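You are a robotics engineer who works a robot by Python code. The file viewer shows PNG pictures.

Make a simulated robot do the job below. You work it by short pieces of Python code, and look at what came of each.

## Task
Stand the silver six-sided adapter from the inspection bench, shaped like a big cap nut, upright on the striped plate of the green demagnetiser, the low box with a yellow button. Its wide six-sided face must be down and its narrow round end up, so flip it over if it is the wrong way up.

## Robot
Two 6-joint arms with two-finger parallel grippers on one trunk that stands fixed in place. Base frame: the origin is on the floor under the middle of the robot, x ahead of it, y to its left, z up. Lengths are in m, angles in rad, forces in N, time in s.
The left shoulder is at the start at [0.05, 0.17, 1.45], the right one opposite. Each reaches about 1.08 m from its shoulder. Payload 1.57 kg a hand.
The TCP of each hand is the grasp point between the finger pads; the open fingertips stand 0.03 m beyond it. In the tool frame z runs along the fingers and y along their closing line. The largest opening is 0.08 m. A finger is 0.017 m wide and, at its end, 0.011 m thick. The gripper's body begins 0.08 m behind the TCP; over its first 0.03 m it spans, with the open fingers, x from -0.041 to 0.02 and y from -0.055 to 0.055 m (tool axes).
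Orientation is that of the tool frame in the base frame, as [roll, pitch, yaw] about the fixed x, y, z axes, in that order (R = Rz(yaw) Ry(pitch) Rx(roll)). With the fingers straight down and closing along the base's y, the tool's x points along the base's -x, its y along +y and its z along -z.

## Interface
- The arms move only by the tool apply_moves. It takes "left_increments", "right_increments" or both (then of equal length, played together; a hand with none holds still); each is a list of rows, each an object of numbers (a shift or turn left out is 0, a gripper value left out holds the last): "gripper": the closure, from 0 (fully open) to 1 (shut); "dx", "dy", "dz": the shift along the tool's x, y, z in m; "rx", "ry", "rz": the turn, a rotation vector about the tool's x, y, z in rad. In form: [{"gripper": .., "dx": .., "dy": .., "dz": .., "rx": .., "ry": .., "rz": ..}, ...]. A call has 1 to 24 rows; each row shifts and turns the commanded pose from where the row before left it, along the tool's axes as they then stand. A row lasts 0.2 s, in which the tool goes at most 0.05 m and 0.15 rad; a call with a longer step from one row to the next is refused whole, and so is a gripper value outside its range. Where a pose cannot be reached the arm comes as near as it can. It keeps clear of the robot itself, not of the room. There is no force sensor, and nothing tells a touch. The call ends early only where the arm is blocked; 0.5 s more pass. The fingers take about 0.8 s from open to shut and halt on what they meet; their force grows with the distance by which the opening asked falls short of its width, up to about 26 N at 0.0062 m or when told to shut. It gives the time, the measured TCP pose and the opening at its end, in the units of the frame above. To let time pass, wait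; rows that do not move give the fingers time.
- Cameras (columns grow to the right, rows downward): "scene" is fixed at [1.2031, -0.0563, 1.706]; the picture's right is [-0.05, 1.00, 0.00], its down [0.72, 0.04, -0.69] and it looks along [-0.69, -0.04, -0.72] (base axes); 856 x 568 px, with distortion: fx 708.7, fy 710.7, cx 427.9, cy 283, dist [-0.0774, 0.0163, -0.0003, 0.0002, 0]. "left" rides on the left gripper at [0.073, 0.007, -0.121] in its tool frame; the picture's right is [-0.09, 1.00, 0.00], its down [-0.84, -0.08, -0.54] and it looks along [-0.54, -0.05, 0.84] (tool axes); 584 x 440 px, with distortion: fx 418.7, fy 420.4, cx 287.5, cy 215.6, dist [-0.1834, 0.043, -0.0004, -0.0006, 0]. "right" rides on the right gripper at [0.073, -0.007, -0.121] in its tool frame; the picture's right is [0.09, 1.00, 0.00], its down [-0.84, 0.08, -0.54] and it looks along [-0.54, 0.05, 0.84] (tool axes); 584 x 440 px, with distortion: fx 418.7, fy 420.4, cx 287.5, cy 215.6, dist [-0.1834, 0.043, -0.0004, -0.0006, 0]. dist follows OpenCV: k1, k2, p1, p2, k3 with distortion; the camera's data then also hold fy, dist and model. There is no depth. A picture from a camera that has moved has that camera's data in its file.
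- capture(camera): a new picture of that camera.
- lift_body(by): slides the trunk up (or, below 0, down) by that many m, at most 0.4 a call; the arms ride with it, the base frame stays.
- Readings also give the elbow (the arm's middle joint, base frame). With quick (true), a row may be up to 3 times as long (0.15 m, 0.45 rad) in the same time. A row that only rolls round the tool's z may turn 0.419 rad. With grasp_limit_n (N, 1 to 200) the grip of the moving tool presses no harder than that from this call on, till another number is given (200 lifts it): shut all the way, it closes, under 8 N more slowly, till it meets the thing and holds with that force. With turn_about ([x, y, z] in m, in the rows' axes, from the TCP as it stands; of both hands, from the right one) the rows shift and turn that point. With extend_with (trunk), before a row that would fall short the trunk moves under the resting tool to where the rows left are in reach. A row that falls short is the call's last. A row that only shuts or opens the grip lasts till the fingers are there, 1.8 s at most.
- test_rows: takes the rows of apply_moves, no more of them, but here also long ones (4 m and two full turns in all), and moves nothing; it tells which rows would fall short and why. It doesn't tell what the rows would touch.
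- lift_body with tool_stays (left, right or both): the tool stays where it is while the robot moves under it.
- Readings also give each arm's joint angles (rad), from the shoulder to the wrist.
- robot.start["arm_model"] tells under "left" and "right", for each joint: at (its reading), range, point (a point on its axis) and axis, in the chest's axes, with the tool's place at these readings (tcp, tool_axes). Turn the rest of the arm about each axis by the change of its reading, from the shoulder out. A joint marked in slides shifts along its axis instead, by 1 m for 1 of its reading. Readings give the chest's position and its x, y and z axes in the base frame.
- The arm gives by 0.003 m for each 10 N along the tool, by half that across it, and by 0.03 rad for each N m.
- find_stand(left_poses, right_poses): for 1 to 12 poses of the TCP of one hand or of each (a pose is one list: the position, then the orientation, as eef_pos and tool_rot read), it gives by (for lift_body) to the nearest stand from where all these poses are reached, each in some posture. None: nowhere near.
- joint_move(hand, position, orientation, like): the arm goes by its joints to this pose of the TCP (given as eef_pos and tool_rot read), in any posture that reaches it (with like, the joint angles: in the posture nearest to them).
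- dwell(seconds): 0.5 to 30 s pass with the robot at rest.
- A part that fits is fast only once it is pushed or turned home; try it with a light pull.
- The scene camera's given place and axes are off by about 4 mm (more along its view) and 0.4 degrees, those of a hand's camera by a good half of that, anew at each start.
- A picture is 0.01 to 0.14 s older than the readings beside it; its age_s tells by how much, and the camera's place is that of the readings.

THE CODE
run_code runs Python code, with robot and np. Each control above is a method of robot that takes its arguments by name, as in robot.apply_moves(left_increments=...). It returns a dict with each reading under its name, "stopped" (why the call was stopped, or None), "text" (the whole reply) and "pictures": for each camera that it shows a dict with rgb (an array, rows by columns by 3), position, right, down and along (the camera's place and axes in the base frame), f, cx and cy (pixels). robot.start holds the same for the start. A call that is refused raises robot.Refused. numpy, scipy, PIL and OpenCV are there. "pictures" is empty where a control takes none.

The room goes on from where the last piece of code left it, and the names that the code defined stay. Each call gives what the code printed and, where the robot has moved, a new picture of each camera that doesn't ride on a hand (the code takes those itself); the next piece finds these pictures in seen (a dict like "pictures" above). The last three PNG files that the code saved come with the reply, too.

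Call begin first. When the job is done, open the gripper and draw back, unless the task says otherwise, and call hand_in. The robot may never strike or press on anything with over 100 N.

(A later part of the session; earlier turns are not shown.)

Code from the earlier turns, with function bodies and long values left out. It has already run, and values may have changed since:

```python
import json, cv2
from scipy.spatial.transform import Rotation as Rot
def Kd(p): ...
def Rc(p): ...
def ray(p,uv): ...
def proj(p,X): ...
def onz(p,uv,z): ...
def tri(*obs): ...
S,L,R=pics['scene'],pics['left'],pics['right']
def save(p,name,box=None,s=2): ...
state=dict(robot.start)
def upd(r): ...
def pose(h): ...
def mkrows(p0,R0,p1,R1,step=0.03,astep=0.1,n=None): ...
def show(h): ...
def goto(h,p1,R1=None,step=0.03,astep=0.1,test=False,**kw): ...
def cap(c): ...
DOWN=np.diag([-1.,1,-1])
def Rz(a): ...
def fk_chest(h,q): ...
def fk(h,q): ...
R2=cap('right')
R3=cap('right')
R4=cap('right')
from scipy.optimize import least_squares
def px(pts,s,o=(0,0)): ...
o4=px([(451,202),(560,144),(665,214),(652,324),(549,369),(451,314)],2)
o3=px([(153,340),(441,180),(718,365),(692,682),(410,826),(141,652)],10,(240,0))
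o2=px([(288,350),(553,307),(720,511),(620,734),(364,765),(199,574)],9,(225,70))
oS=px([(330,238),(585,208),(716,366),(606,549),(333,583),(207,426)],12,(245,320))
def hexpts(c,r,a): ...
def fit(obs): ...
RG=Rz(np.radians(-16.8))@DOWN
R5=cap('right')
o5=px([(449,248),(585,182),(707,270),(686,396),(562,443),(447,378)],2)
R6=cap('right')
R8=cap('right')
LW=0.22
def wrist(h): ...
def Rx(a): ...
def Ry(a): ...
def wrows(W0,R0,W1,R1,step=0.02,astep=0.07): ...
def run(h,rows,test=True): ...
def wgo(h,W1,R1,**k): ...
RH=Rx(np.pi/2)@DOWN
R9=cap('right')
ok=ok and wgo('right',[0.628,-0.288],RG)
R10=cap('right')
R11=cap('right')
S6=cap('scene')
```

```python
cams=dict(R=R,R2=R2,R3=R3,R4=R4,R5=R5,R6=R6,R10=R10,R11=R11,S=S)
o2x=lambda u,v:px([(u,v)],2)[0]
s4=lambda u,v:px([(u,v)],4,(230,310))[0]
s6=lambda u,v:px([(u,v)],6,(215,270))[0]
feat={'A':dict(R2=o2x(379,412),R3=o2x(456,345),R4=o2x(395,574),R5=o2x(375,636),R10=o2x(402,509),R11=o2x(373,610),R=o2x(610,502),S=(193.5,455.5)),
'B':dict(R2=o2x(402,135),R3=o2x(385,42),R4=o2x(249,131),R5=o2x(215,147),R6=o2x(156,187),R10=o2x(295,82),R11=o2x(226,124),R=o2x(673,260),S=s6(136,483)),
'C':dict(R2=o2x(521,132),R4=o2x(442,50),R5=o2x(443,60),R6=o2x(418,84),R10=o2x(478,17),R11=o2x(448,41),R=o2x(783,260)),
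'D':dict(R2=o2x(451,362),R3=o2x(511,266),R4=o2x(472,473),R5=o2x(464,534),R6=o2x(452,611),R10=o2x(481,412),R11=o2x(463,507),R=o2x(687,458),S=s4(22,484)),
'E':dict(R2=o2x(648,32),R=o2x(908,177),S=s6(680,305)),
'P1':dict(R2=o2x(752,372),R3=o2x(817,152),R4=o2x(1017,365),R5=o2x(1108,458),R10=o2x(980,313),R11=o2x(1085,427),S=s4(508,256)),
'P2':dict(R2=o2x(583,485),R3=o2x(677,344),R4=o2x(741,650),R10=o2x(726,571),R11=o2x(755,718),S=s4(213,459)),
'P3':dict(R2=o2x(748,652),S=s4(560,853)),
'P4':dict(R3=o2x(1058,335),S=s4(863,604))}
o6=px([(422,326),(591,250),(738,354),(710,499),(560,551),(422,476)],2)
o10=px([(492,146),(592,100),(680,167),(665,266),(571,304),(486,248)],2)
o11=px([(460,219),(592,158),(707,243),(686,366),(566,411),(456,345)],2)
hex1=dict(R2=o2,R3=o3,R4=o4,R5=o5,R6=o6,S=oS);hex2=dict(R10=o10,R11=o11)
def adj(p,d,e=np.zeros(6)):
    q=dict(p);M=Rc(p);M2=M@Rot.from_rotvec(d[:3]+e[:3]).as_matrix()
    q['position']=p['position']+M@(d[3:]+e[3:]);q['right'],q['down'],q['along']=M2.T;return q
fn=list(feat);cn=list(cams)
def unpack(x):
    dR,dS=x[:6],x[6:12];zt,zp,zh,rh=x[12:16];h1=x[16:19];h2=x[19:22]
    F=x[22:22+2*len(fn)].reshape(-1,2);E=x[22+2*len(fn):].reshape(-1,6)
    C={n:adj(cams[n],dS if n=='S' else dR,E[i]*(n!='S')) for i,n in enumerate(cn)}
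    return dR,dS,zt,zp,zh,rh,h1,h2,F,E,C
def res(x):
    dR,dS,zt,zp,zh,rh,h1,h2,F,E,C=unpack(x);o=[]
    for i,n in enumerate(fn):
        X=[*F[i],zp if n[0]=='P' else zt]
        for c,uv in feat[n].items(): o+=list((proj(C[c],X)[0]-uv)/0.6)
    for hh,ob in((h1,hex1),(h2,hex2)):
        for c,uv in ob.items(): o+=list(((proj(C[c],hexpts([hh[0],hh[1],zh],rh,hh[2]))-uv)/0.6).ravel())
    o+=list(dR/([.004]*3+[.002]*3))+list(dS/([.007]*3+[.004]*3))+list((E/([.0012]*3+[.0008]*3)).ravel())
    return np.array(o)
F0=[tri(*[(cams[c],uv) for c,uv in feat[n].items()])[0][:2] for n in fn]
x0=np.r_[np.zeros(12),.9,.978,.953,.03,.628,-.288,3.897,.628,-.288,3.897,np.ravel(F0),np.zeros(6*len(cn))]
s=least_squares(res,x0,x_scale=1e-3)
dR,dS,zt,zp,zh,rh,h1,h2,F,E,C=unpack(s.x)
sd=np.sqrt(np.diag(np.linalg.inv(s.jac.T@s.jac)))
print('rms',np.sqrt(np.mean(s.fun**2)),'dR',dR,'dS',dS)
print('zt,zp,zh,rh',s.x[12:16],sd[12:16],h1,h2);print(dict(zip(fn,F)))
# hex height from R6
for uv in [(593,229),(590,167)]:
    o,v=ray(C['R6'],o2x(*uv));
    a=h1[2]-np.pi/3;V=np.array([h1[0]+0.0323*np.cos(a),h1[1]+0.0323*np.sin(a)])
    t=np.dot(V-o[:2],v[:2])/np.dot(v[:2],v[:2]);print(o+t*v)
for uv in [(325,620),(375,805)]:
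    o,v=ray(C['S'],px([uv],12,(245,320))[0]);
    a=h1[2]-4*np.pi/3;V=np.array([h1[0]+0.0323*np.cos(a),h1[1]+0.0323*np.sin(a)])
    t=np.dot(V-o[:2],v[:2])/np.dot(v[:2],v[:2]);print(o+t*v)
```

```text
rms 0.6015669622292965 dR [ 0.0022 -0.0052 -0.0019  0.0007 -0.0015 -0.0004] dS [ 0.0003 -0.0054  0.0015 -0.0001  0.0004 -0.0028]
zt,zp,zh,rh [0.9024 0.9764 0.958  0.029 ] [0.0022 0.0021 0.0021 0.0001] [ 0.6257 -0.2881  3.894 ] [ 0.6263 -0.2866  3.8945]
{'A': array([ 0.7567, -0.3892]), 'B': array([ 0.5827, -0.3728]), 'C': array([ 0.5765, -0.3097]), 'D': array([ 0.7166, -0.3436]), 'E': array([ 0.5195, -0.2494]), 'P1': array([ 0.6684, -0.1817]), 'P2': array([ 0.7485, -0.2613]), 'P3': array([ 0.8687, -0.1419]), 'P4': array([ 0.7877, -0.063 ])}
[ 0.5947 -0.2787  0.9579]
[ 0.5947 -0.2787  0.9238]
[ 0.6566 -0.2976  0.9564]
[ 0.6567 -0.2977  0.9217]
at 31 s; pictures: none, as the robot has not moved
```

```python
ok=wgo('right',[0.6268,-0.287],RG)
r=upd(robot.lift_body(by=-0.057));show('right')
Ra=cap('right');save(Ra,'r0.png')
r=upd(robot.apply_moves(right_increments=[{'gripper':0.25}]));show('right')
r=upd(robot.apply_moves(right_increments=[{'gripper':1.0},{},{}]));show('right')
Rb=cap('right');save(Rb,'r1.png')
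r=upd(robot.lift_body(by=0.008));show('right')
r=upd(robot.dwell(seconds=4));show('right')
Rc_=cap('right');save(Rc_,'r.png')
```

```text
right pos [0.6277, -0.2875, 0.9988] rot [3.14, 0.001, 2.844] gap 0.08 q [0.202, 0.0, 0.099, 0.087, 0.002, -1.569, 0.094] chest [0.0025, -0.0005, 1.2193] t 32.1
right pos [0.6277, -0.2874, 0.9431] rot [3.141, 0.002, 2.846] gap 0.08 q [0.201, 0.0, 0.099, 0.087, 0.002, -1.569, 0.094] chest [0.0014, -0.0009, 1.1634] t 33.3
right pos [0.6264, -0.2871, 0.9418] rot [-3.134, 0.003, 2.847] gap 0.0604 q [0.197, 0.0, 0.099, 0.087, -0.007, -1.567, 0.098] chest [0.0015, -0.0009, 1.1629] t 34.0
right pos [0.6263, -0.2874, 0.9418] rot [-3.139, 0.006, 2.847] gap 0.0554 q [0.199, 0.0, 0.099, 0.087, -0.003, -1.564, 0.096] chest [0.0013, -0.0008, 1.1625] t 35.2
right pos [0.6271, -0.288, 0.9492] rot [-3.137, 0.003, 2.846] gap 0.0554 q [0.199, 0.0, 0.099, 0.087, -0.003, -1.566, 0.096] chest [0.002, 0.0001, 1.1715] t 36.1
right pos [0.627, -0.2879, 0.9492] rot [-3.137, 0.003, 2.846] gap 0.0554 q [0.199, 0.0, 0.099, 0.087, -0.003, -1.566, 0.096] chest [0.0019, 0.0001, 1.1716] t 40.1
at 40 s; pictures: scene, r0.png, r1.png, r.png
```

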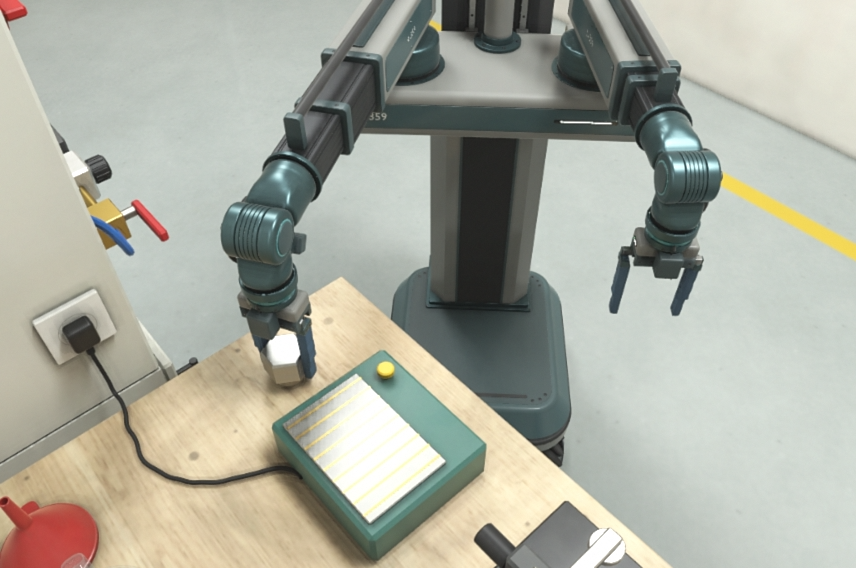

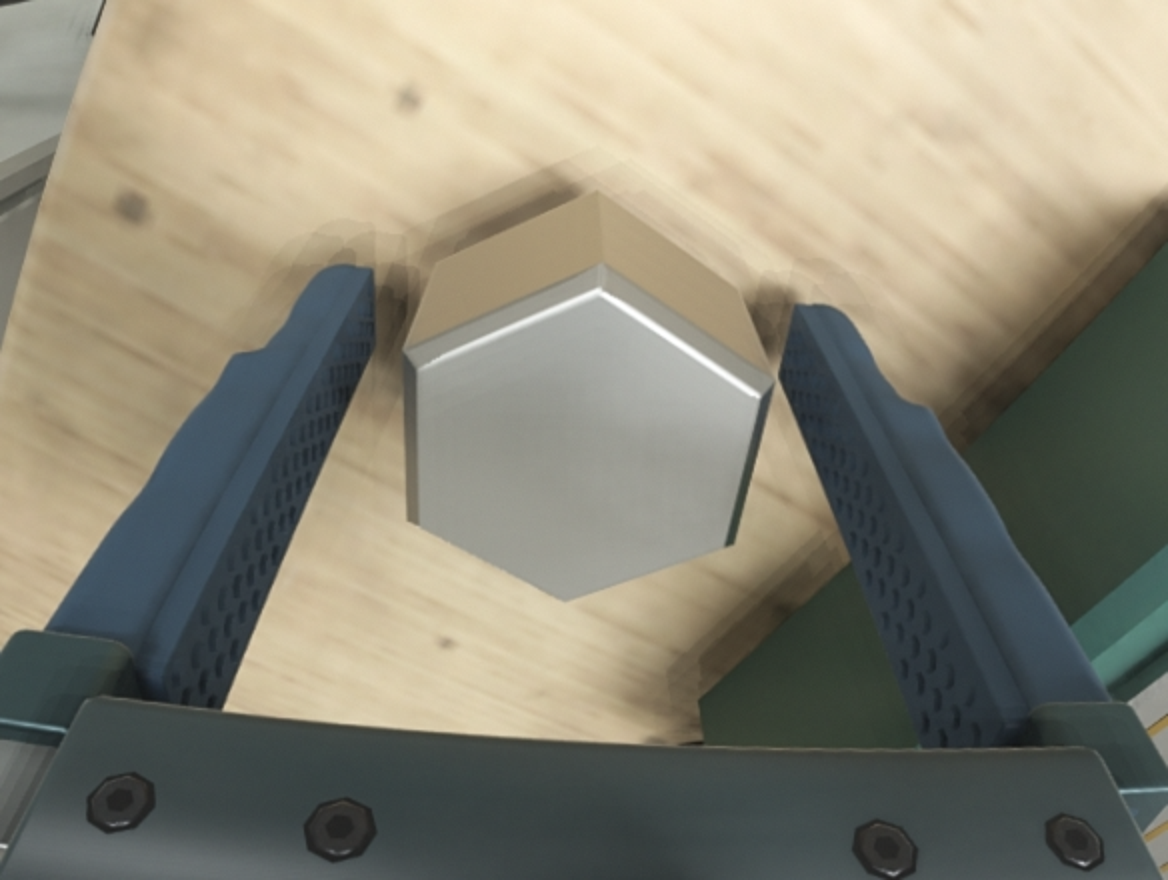

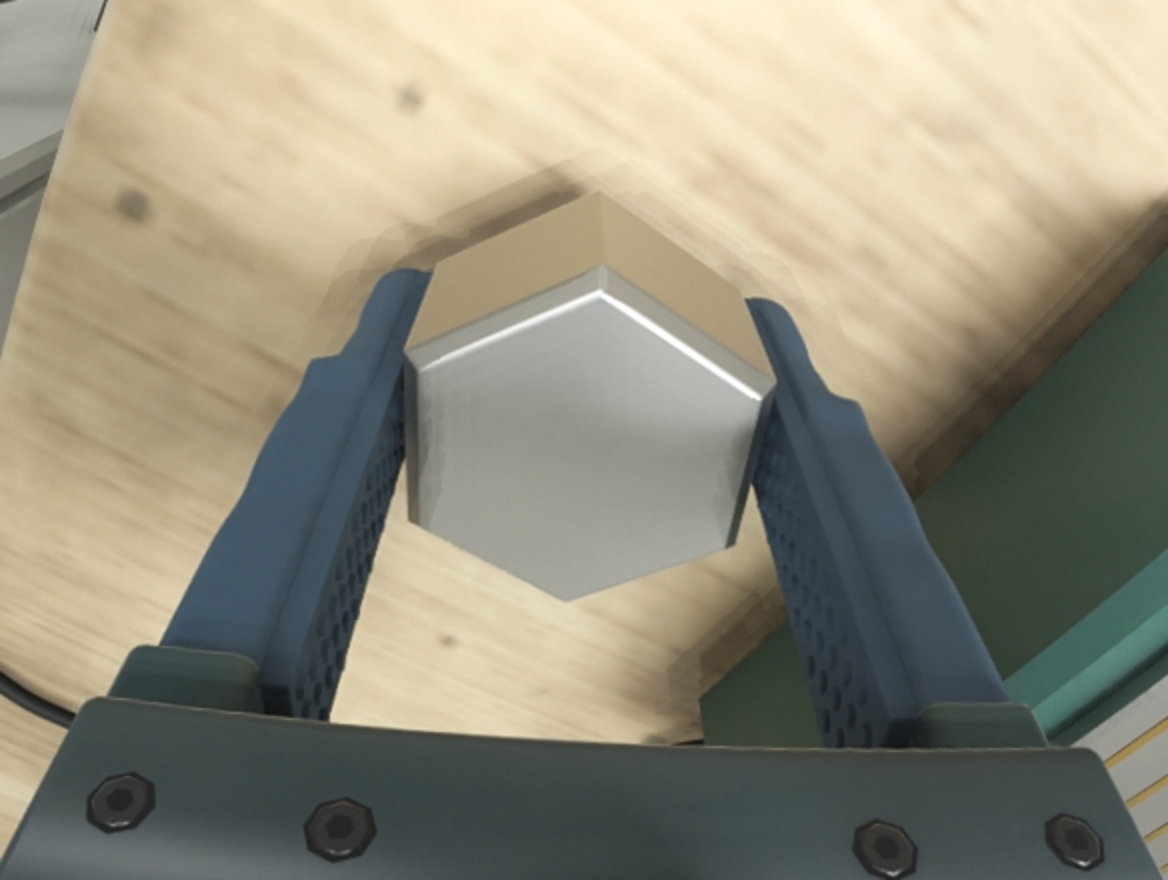

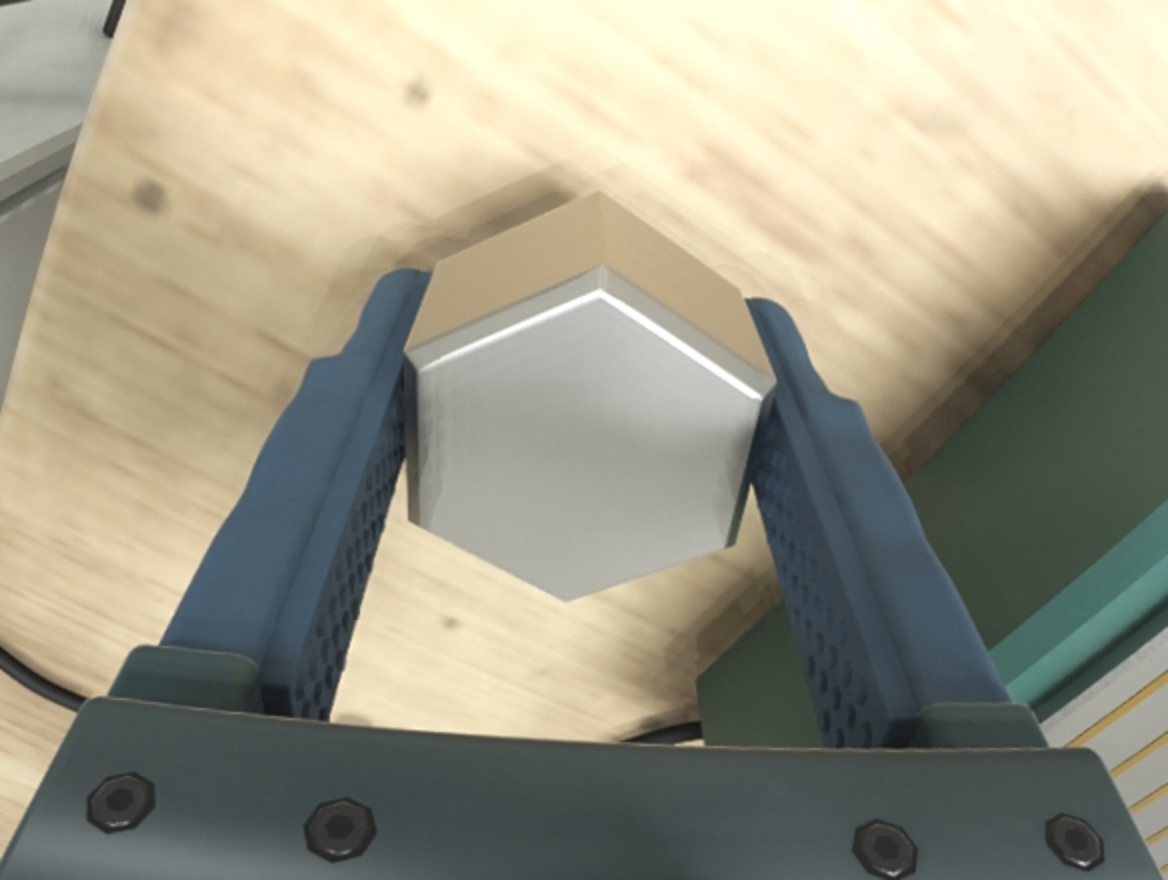

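```python
def gray(p): return cv2.cvtColor(p['rgb'],cv2.COLOR_RGB2GRAY).astype(np.float32)
tmpl=gray(Rb)[128:165,275:330]
def slip(p):
    m=cv2.matchTemplate(gray(p)[60:220,220:390],tmpl,cv2.TM_CCOEFF_NORMED);_,v,_,l=cv2.minMaxLoc(m)
    return l[0]+220-275,l[1]+60-128,round(v,2)
print(slip(Rc_))
for i in range(6):
    r=upd(robot.lift_body(by=0.015));pp=cap('right');sl=slip(pp)
    print(state['t'],state['right_eef_pos'],state['right_finger_gap'],sl)
    if state['right_finger_gap']<0.05 or abs(sl[1])>2: print('slip!');break
save(pp,'r.png')
```

```text
(0, 0, 0.99)
41.0 [0.6278, -0.2872, 0.9652] 0.0554 (0, 0, 0.99)
41.8 [0.6276, -0.2868, 0.9797] 0.0554 (0, 0, 0.99)
42.7 [0.6276, -0.2883, 0.9961] 0.0554 (0, 0, 0.99)
43.6 [0.6276, -0.2873, 1.0111] 0.0554 (0, 0, 0.99)
44.5 [0.6274, -0.2881, 1.0274] 0.0554 (0, 0, 0.97)
45.3 [0.6266, -0.2875, 1.0404] 0.0554 (0, 0, 0.99)
at 45 s; pictures: scene, r.png
```

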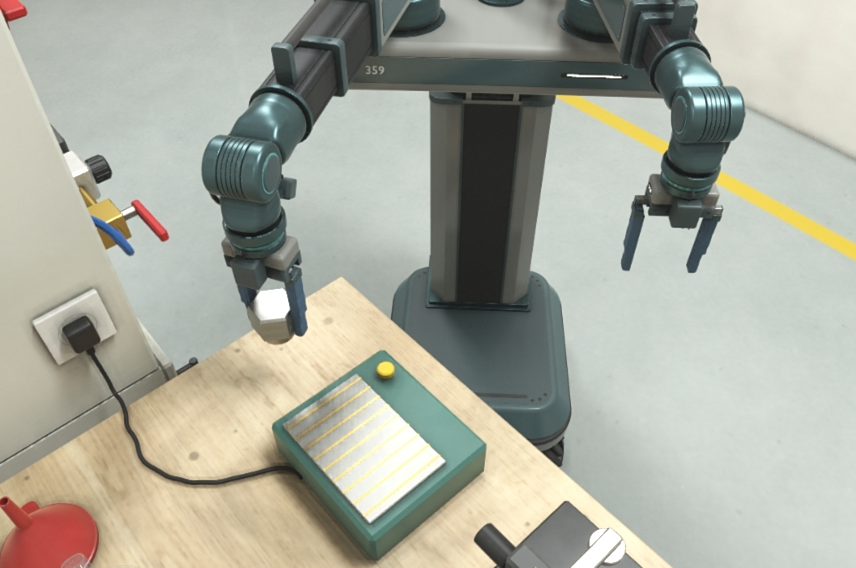

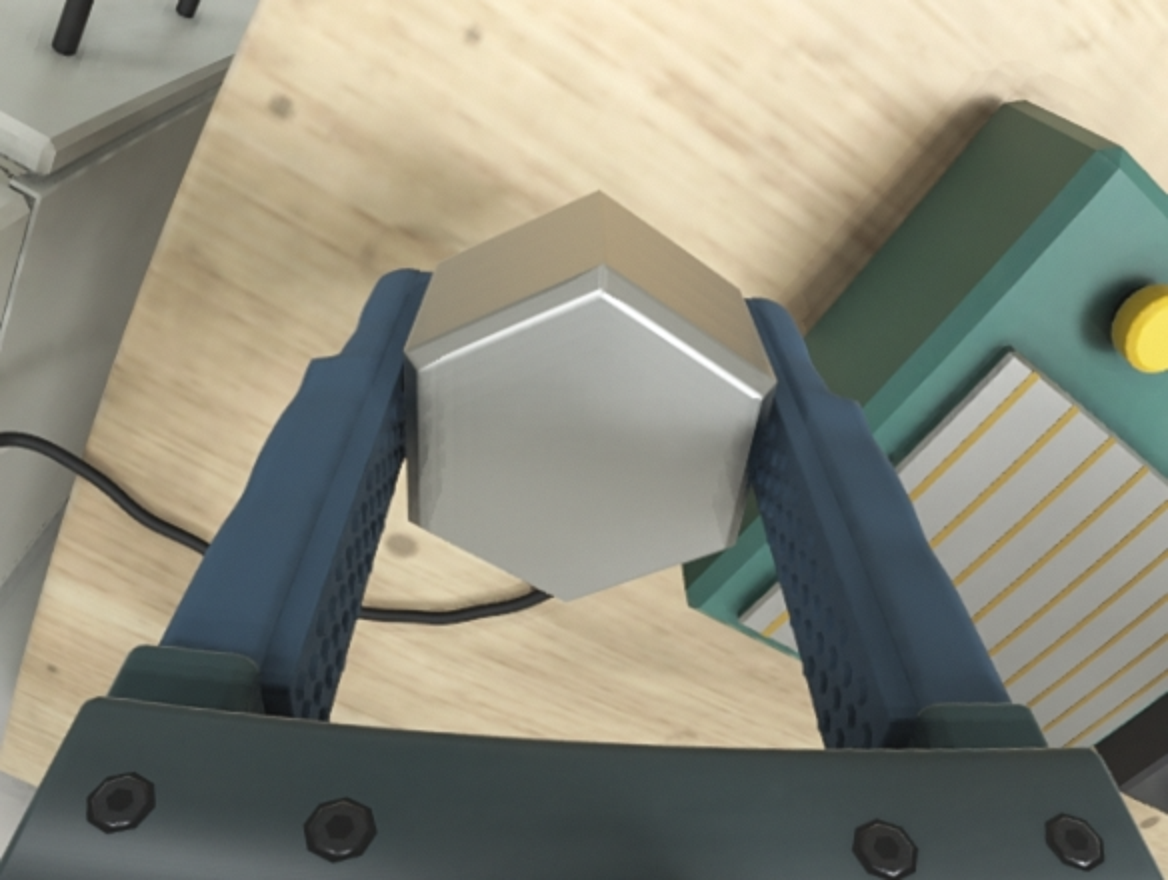

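```python
print('gauge column foot',tri((S,(607,545)),(L,(199,262))))
print('gauge handle',onz(S,(487,535),0.96),onz(S,(487,535),1.1))
print('beaker foot',onz(R3,o2x(598,635),0.902),'funnel',onz(R3,o2x(335,560),0.902))
print('socket plug',tri((S,(80,333)),(R3,o2x(75,355)),(R2,o2x(25,345))))
def chk():
    pp=cap('right');sl=slip(pp);print('  gap',state['right_finger_gap'],sl)
    return state['right_finger_gap']>0.05 and (abs(sl[1])<=3 or sl[2]<0.8)
ok=wgo('right',[0.67,-0.33],DOWN,step=0.008,astep=0.04) and chk()
for k,(a,W) in enumerate([(30,[0.69,-0.345]),(60,[0.715,-0.36]),(90,[0.74,-0.37])]):
    if ok: ok=wgo('right',W,Rx(np.radians(a))@DOWN,step=0.008,astep=0.04) and chk()
R12=cap('right');save(R12,'r.png')
```

```text
gauge column foot (array([0.9278, 0.0891, 1.0876]), [0.0021, 0.0021])
gauge handle [ 0.8663 -0.0094  0.96  ] [ 0.9295 -0.0182  1.1   ]
beaker foot [ 1.0191 -0.3598  0.902 ] funnel [ 0.9024 -0.5274  0.902 ]
socket plug (array([ 0.6622, -0.5289,  1.0261]), [0.0016, 0.0021, 0.0014])
right pos [0.6693, -0.3296, 1.0391] rot [3.139, 0.003, 3.139] gap 0.0554 q [0.253, 0.0, 0.124, 0.113, 0.005, -1.567, -0.25] chest [0.0024, -0.0007, 1.2607] t 47.4
  gap 0.0554 (0, 0, 0.95)
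right pos [0.6925, -0.2356, 1.0677] rot [2.617, -0.004, 3.138] gap 0.0554 q [0.269, 0.0, 0.138, 0.126, 0.51, -1.703, -0.23] chest [0.0026, -0.0007, 1.2607] t 50.7
  gap 0.0554 (6, 2, 0.59)
right pos [0.7158, -0.1694, 1.1502] rot [2.094, -0.001, 3.141] gap 0.0554 q [0.278, 0.0, 0.15, 0.14, 1.031, -1.81, -0.143] chest [0.0025, -0.0005, 1.2607] t 54.0
  gap 0.0554 (9, -5, 0.53)
right pos [0.7362, -0.1493, 1.2593] rot [1.571, -0.001, -3.138] gap 0.0554 q [0.283, 0.0, 0.162, 0.152, 1.571, -1.857, -0.002] chest [0.0027, -0.0006, 1.2607] t 57.1
  gap 0.0554 (12, 50, 0.48)
at 57 s; pictures: scene, r.png
```

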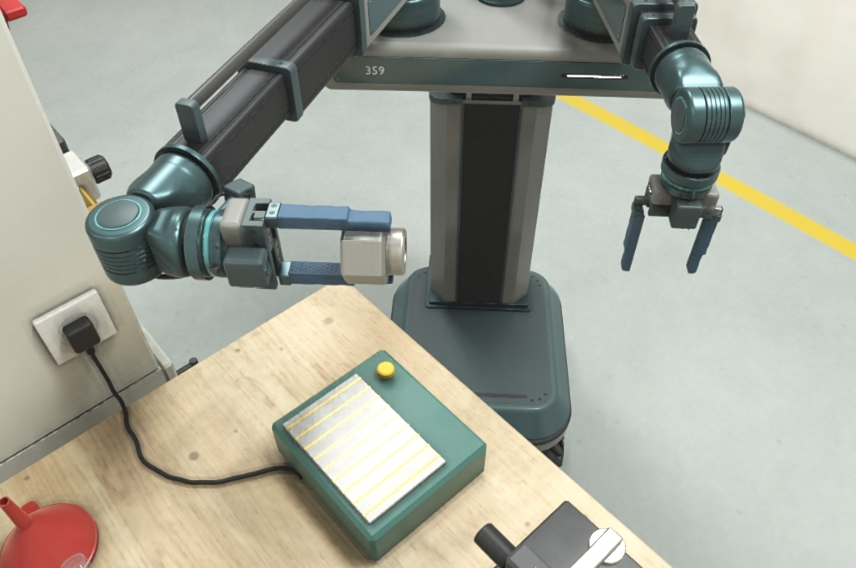

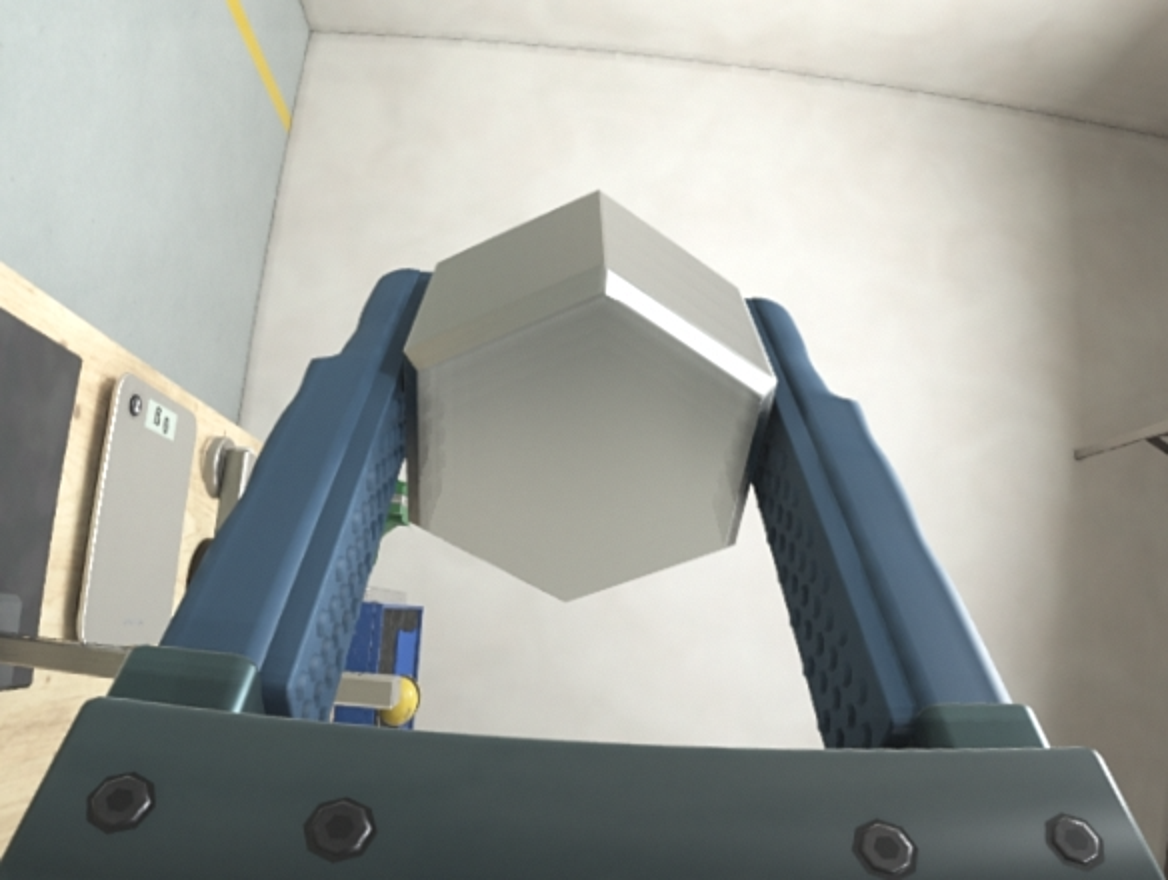

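```python
o,v=ray(R12,o2x(400,700));print('ball ray',[o+v*t for t in (0.3,0.35,0.4,0.45)])
RL0=Rx(-np.pi/2)@DOWN
RL=RL0@Rz(np.radians(60))
ok=wgo('left',[0.58,0.26],RL0,astep=0.1)
ok=ok and wgo('left',[0.62,0.24],RL,astep=0.1)
ok=ok and wgo('left',[0.736,0.19],RL)
print(pose('left'),pose('right'))
L4=cap('left');save(L4,'l.png')
R13=cap('right');save(R13,'r.png')
S7=cap('scene');save(S7,'s.png',(310,170,590,330),4)
```

```text
ball ray [array([ 0.8973, -0.0862,  1.2161]), array([ 0.936 , -0.0553,  1.2096]), array([ 0.9747, -0.0243,  1.2032]), array([1.0135, 0.0067, 1.1967])]
left pos [0.5784, 0.0399, 1.2595] rot [-1.578, 0.001, -3.141] gap 0.08 q [0.169, 0.0, 0.051, 0.084, 1.564, -1.74, -0.005] chest [0.002, -0.0008, 1.2603] t 60.8
left pos [0.6229, 0.0199, 1.2604] rot [-1.564, 1.046, -3.133] gap 0.08 q [0.124, 0.0, 0.07, 0.103, 1.574, -1.693, -1.047] chest [0.0022, -0.0008, 1.2603] t 63.4
left pos [0.7336, -0.0284, 1.2601] rot [-1.568, 1.048, -3.138] gap 0.08 q [0.031, 0.0, 0.126, 0.157, 1.573, -1.602, -1.052] chest [0.0023, -0.0009, 1.2603] t 65.2
(array([ 0.7336, -0.0284,  1.2601]), array([[-0.4993,  0.8664,  0.0012],
       [-0.0018,  0.0003, -1.    ],
       [-0.8664, -0.4993,  0.0014]])) (array([ 0.7359, -0.149 ,  1.2592]), array([[-1.    , -0.001 , -0.0026],
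       [-0.0026,  0.0022,  1.    ],
       [-0.001 ,  1.    , -0.0022]]))
at 65 s; pictures: scene, l.png, r.png, s.png
```

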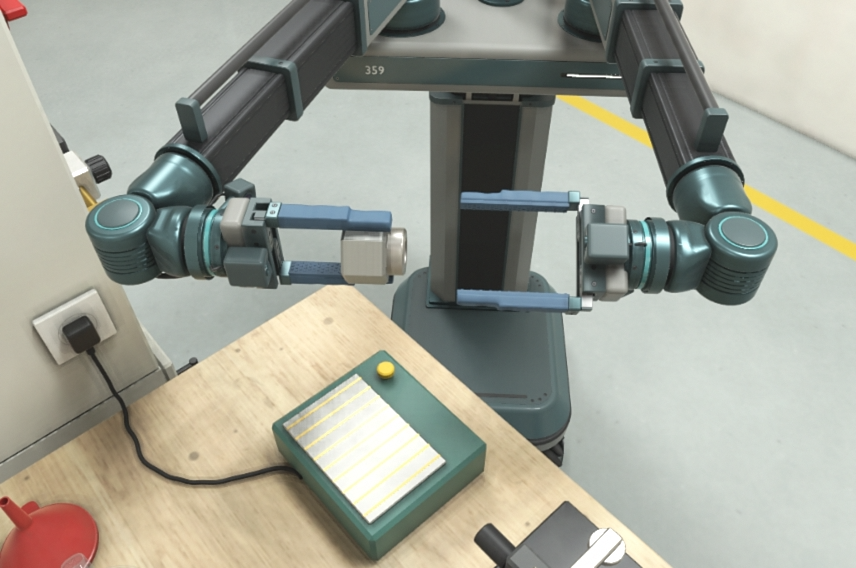

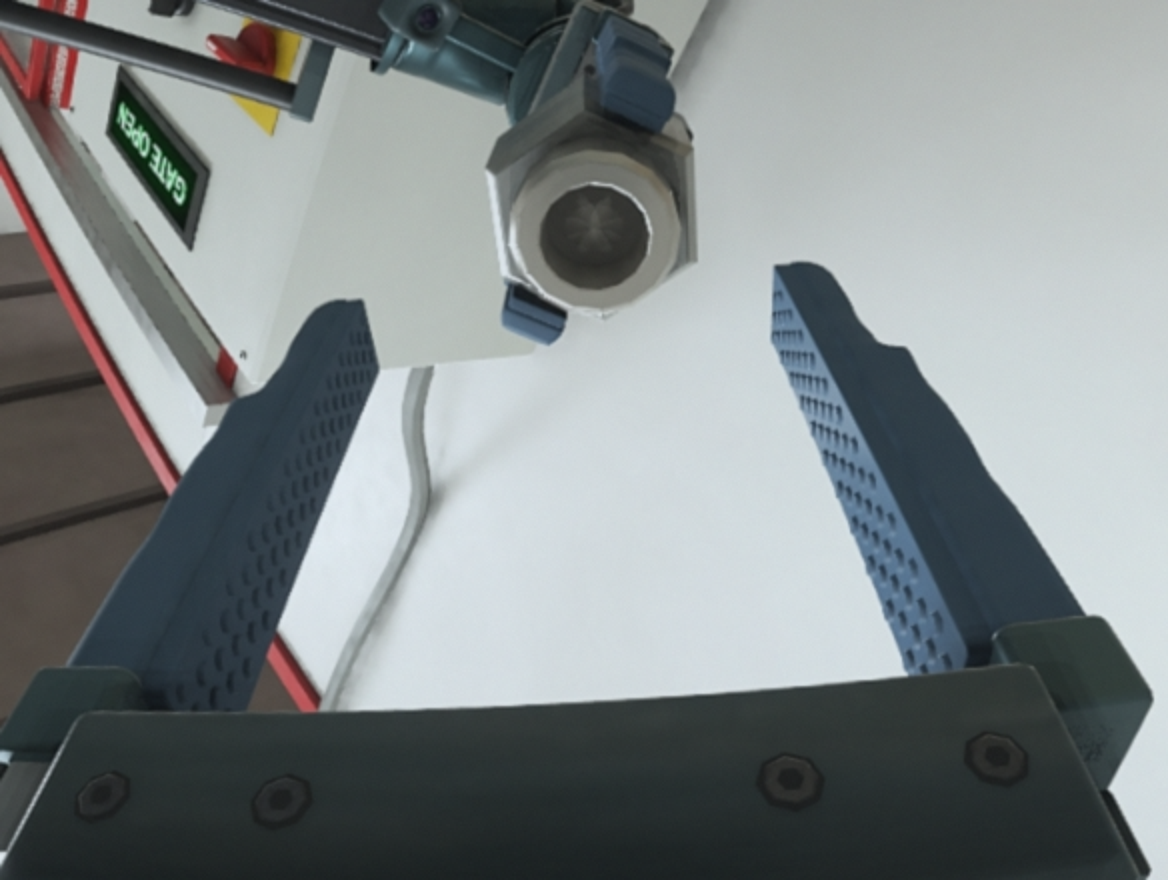

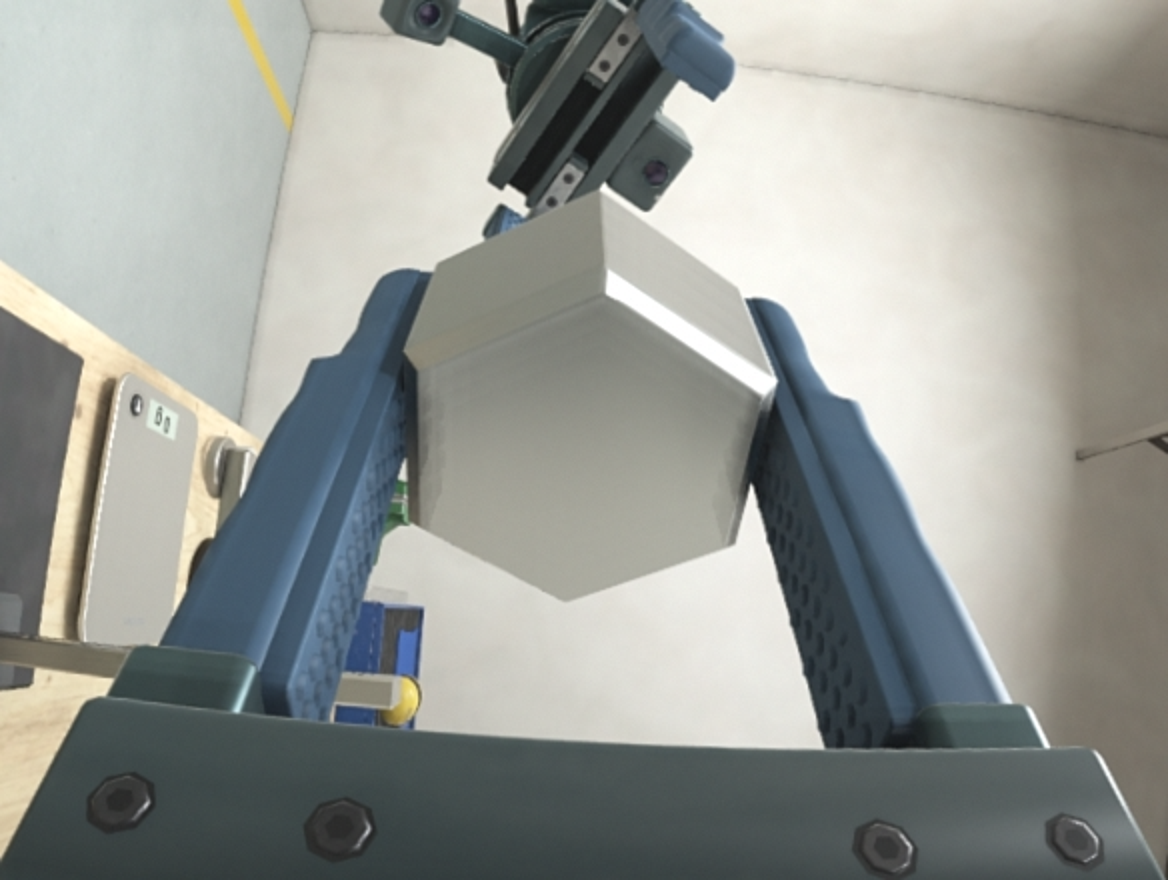

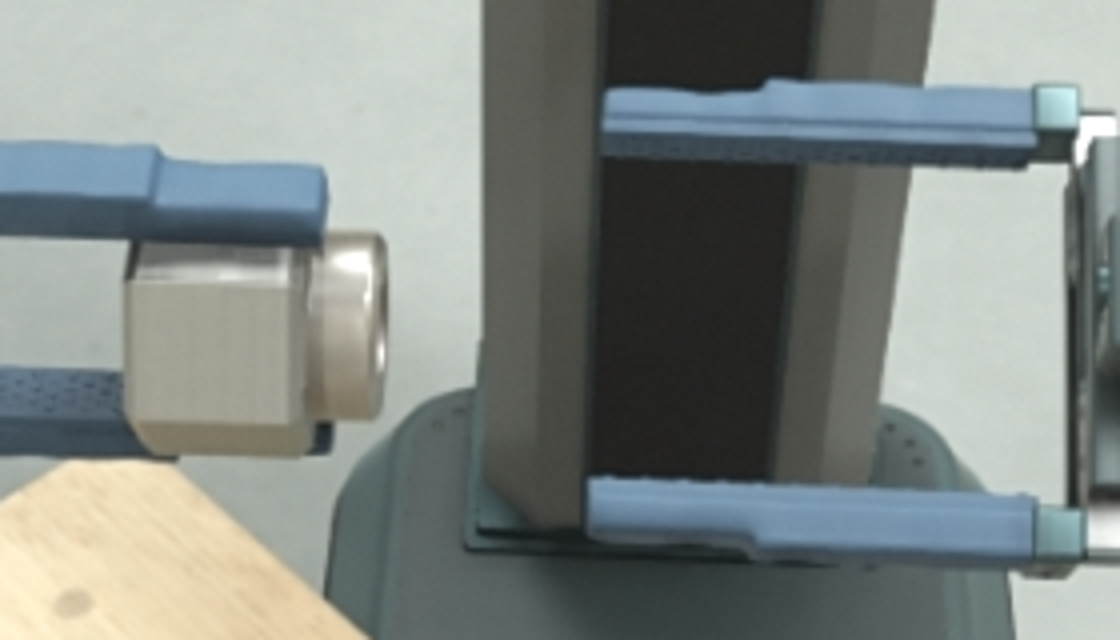

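```python
def ony(p,uv,y):
    o,v=ray(p,uv);return o+v*(y-o[1])/v[1]
pl,Rl=pose('left');pr,Rr=pose('right')
c=ony(L4,o2x(595,238),-0.109);print('round end centre',c,'in left tool',Rl.T@(c-pl))
print('bore',np.linalg.norm(ony(L4,o2x(540,237),-0.109)-ony(L4,o2x(651,237),-0.109)),'outer',np.linalg.norm(ony(L4,o2x(510,237),-0.109)-ony(L4,o2x(682,237),-0.109)))
for uv in [(362,300),(379,368),(775,266),(771,340)]:
    o,v=ray(L4,o2x(*uv));o=Rl.T@(o-pl);v=Rl.T@v
    print(uv,o+v*(0.03-o[2])/v[2])
ok=wgo('left',[0.7355,0.14],RL,step=0.012)
L5=cap('left');save(L5,'l.png')
S8=cap('scene');save(S8,'s.png',(310,170,590,330),4)
```

```text
round end centre [ 0.7397 -0.109   1.2567] in left tool [0.     0.007  0.0806]
bore 0.027826787129141436 outer 0.04316313228470778
(362, 300) [ 0.0101 -0.0391  0.03  ]
(379, 368) [-0.0052 -0.0389  0.03  ]
(775, 266) [0.0098 0.0417 0.03  ]
(771, 340) [-0.0061  0.0412  0.03  ]
left pos [0.7362, -0.0825, 1.2597] rot [-1.568, 1.048, -3.14] gap 0.08 q [-0.045, 0.0, 0.126, 0.159, 1.573, -1.527, -1.051] chest [0.0023, -0.001, 1.2603] t 67.4
at 67 s; pictures: scene, l.png, s.png
```

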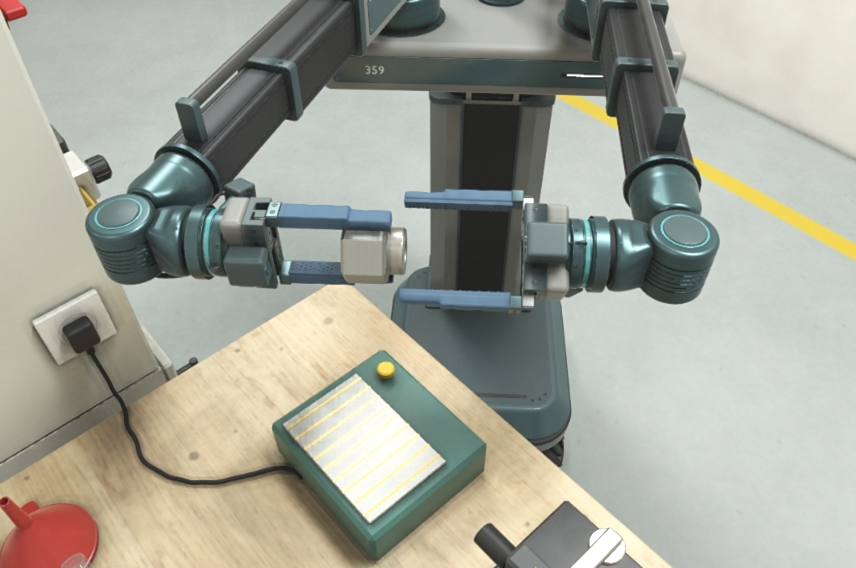

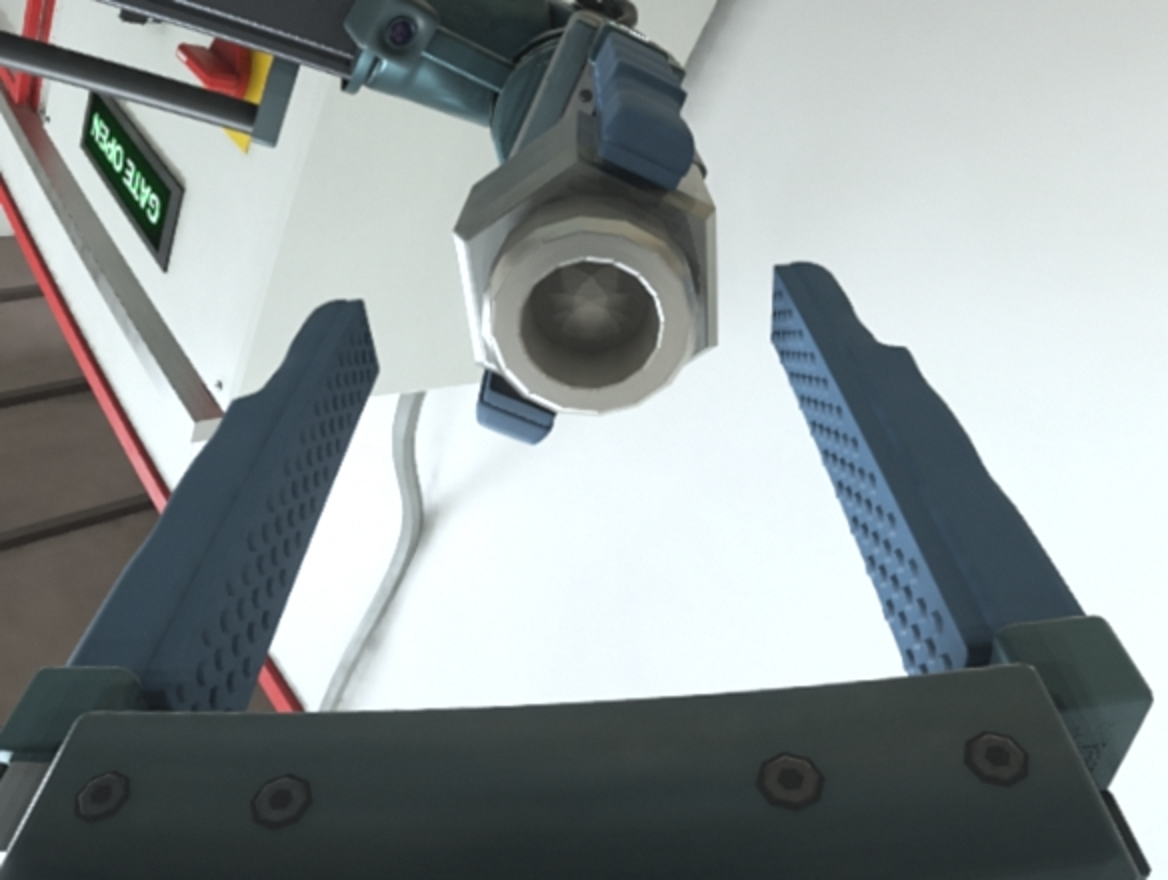

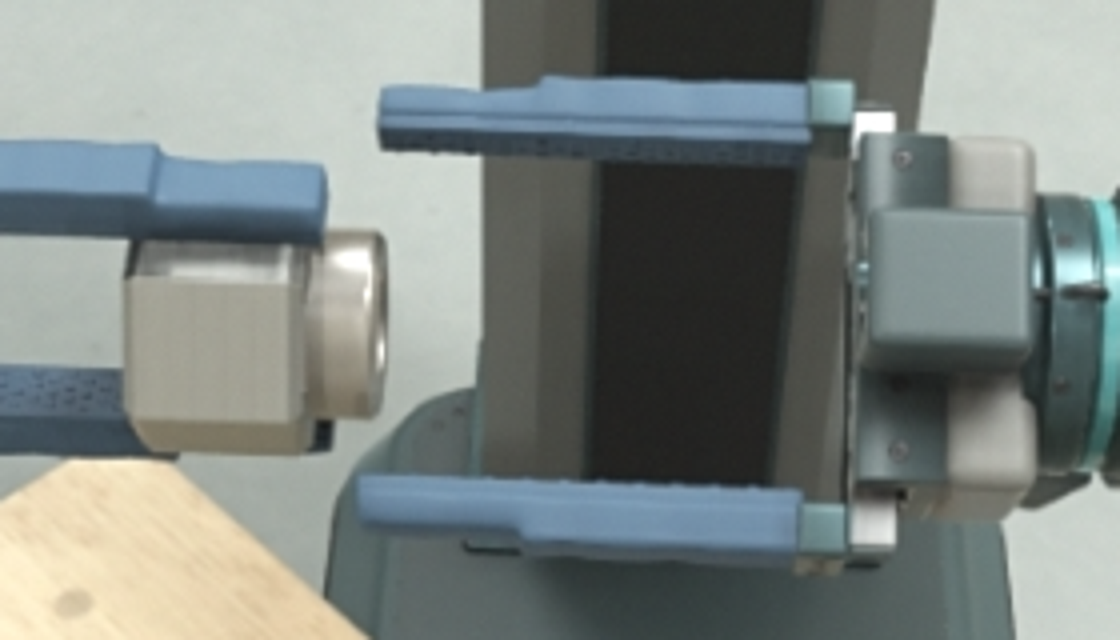

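```python
W=wrist('left')
ok=wgo('left',[W[0]+0.004,W[1]],None,step=0.01)
W=wrist('left')
ok=ok and wgo('left',[W[0],W[1]-0.045],None,step=0.008)
show('right')
L6=cap('left');save(L6,'l.png')
R14=cap('right');save(R14,'r.png')
S9=cap('scene');save(S9,'s.png',(310,170,510,330),6)
```

```text
left pos [0.7405, -0.0799, 1.2601] rot [-1.568, 1.048, -3.14] gap 0.08 q [-0.044, 0.0, 0.129, 0.161, 1.573, -1.529, -1.051] chest [0.0023, -0.001, 1.2603] t 68.2
left pos [0.7416, -0.1266, 1.2604] rot [-1.568, 1.048, -3.14] gap 0.08 q [-0.11, 0.0, 0.131, 0.162, 1.573, -1.463, -1.051] chest [0.0023, -0.001, 1.2603] t 70.0
right pos [0.7359, -0.1491, 1.2592] rot [1.573, 0.001, -3.139] gap 0.0554 q [0.283, 0.0, 0.162, 0.152, 1.566, -1.857, -0.003] chest [0.0023, -0.001, 1.2603] t 70.0
at 70 s; pictures: scene, l.png, r.png, s.png
```

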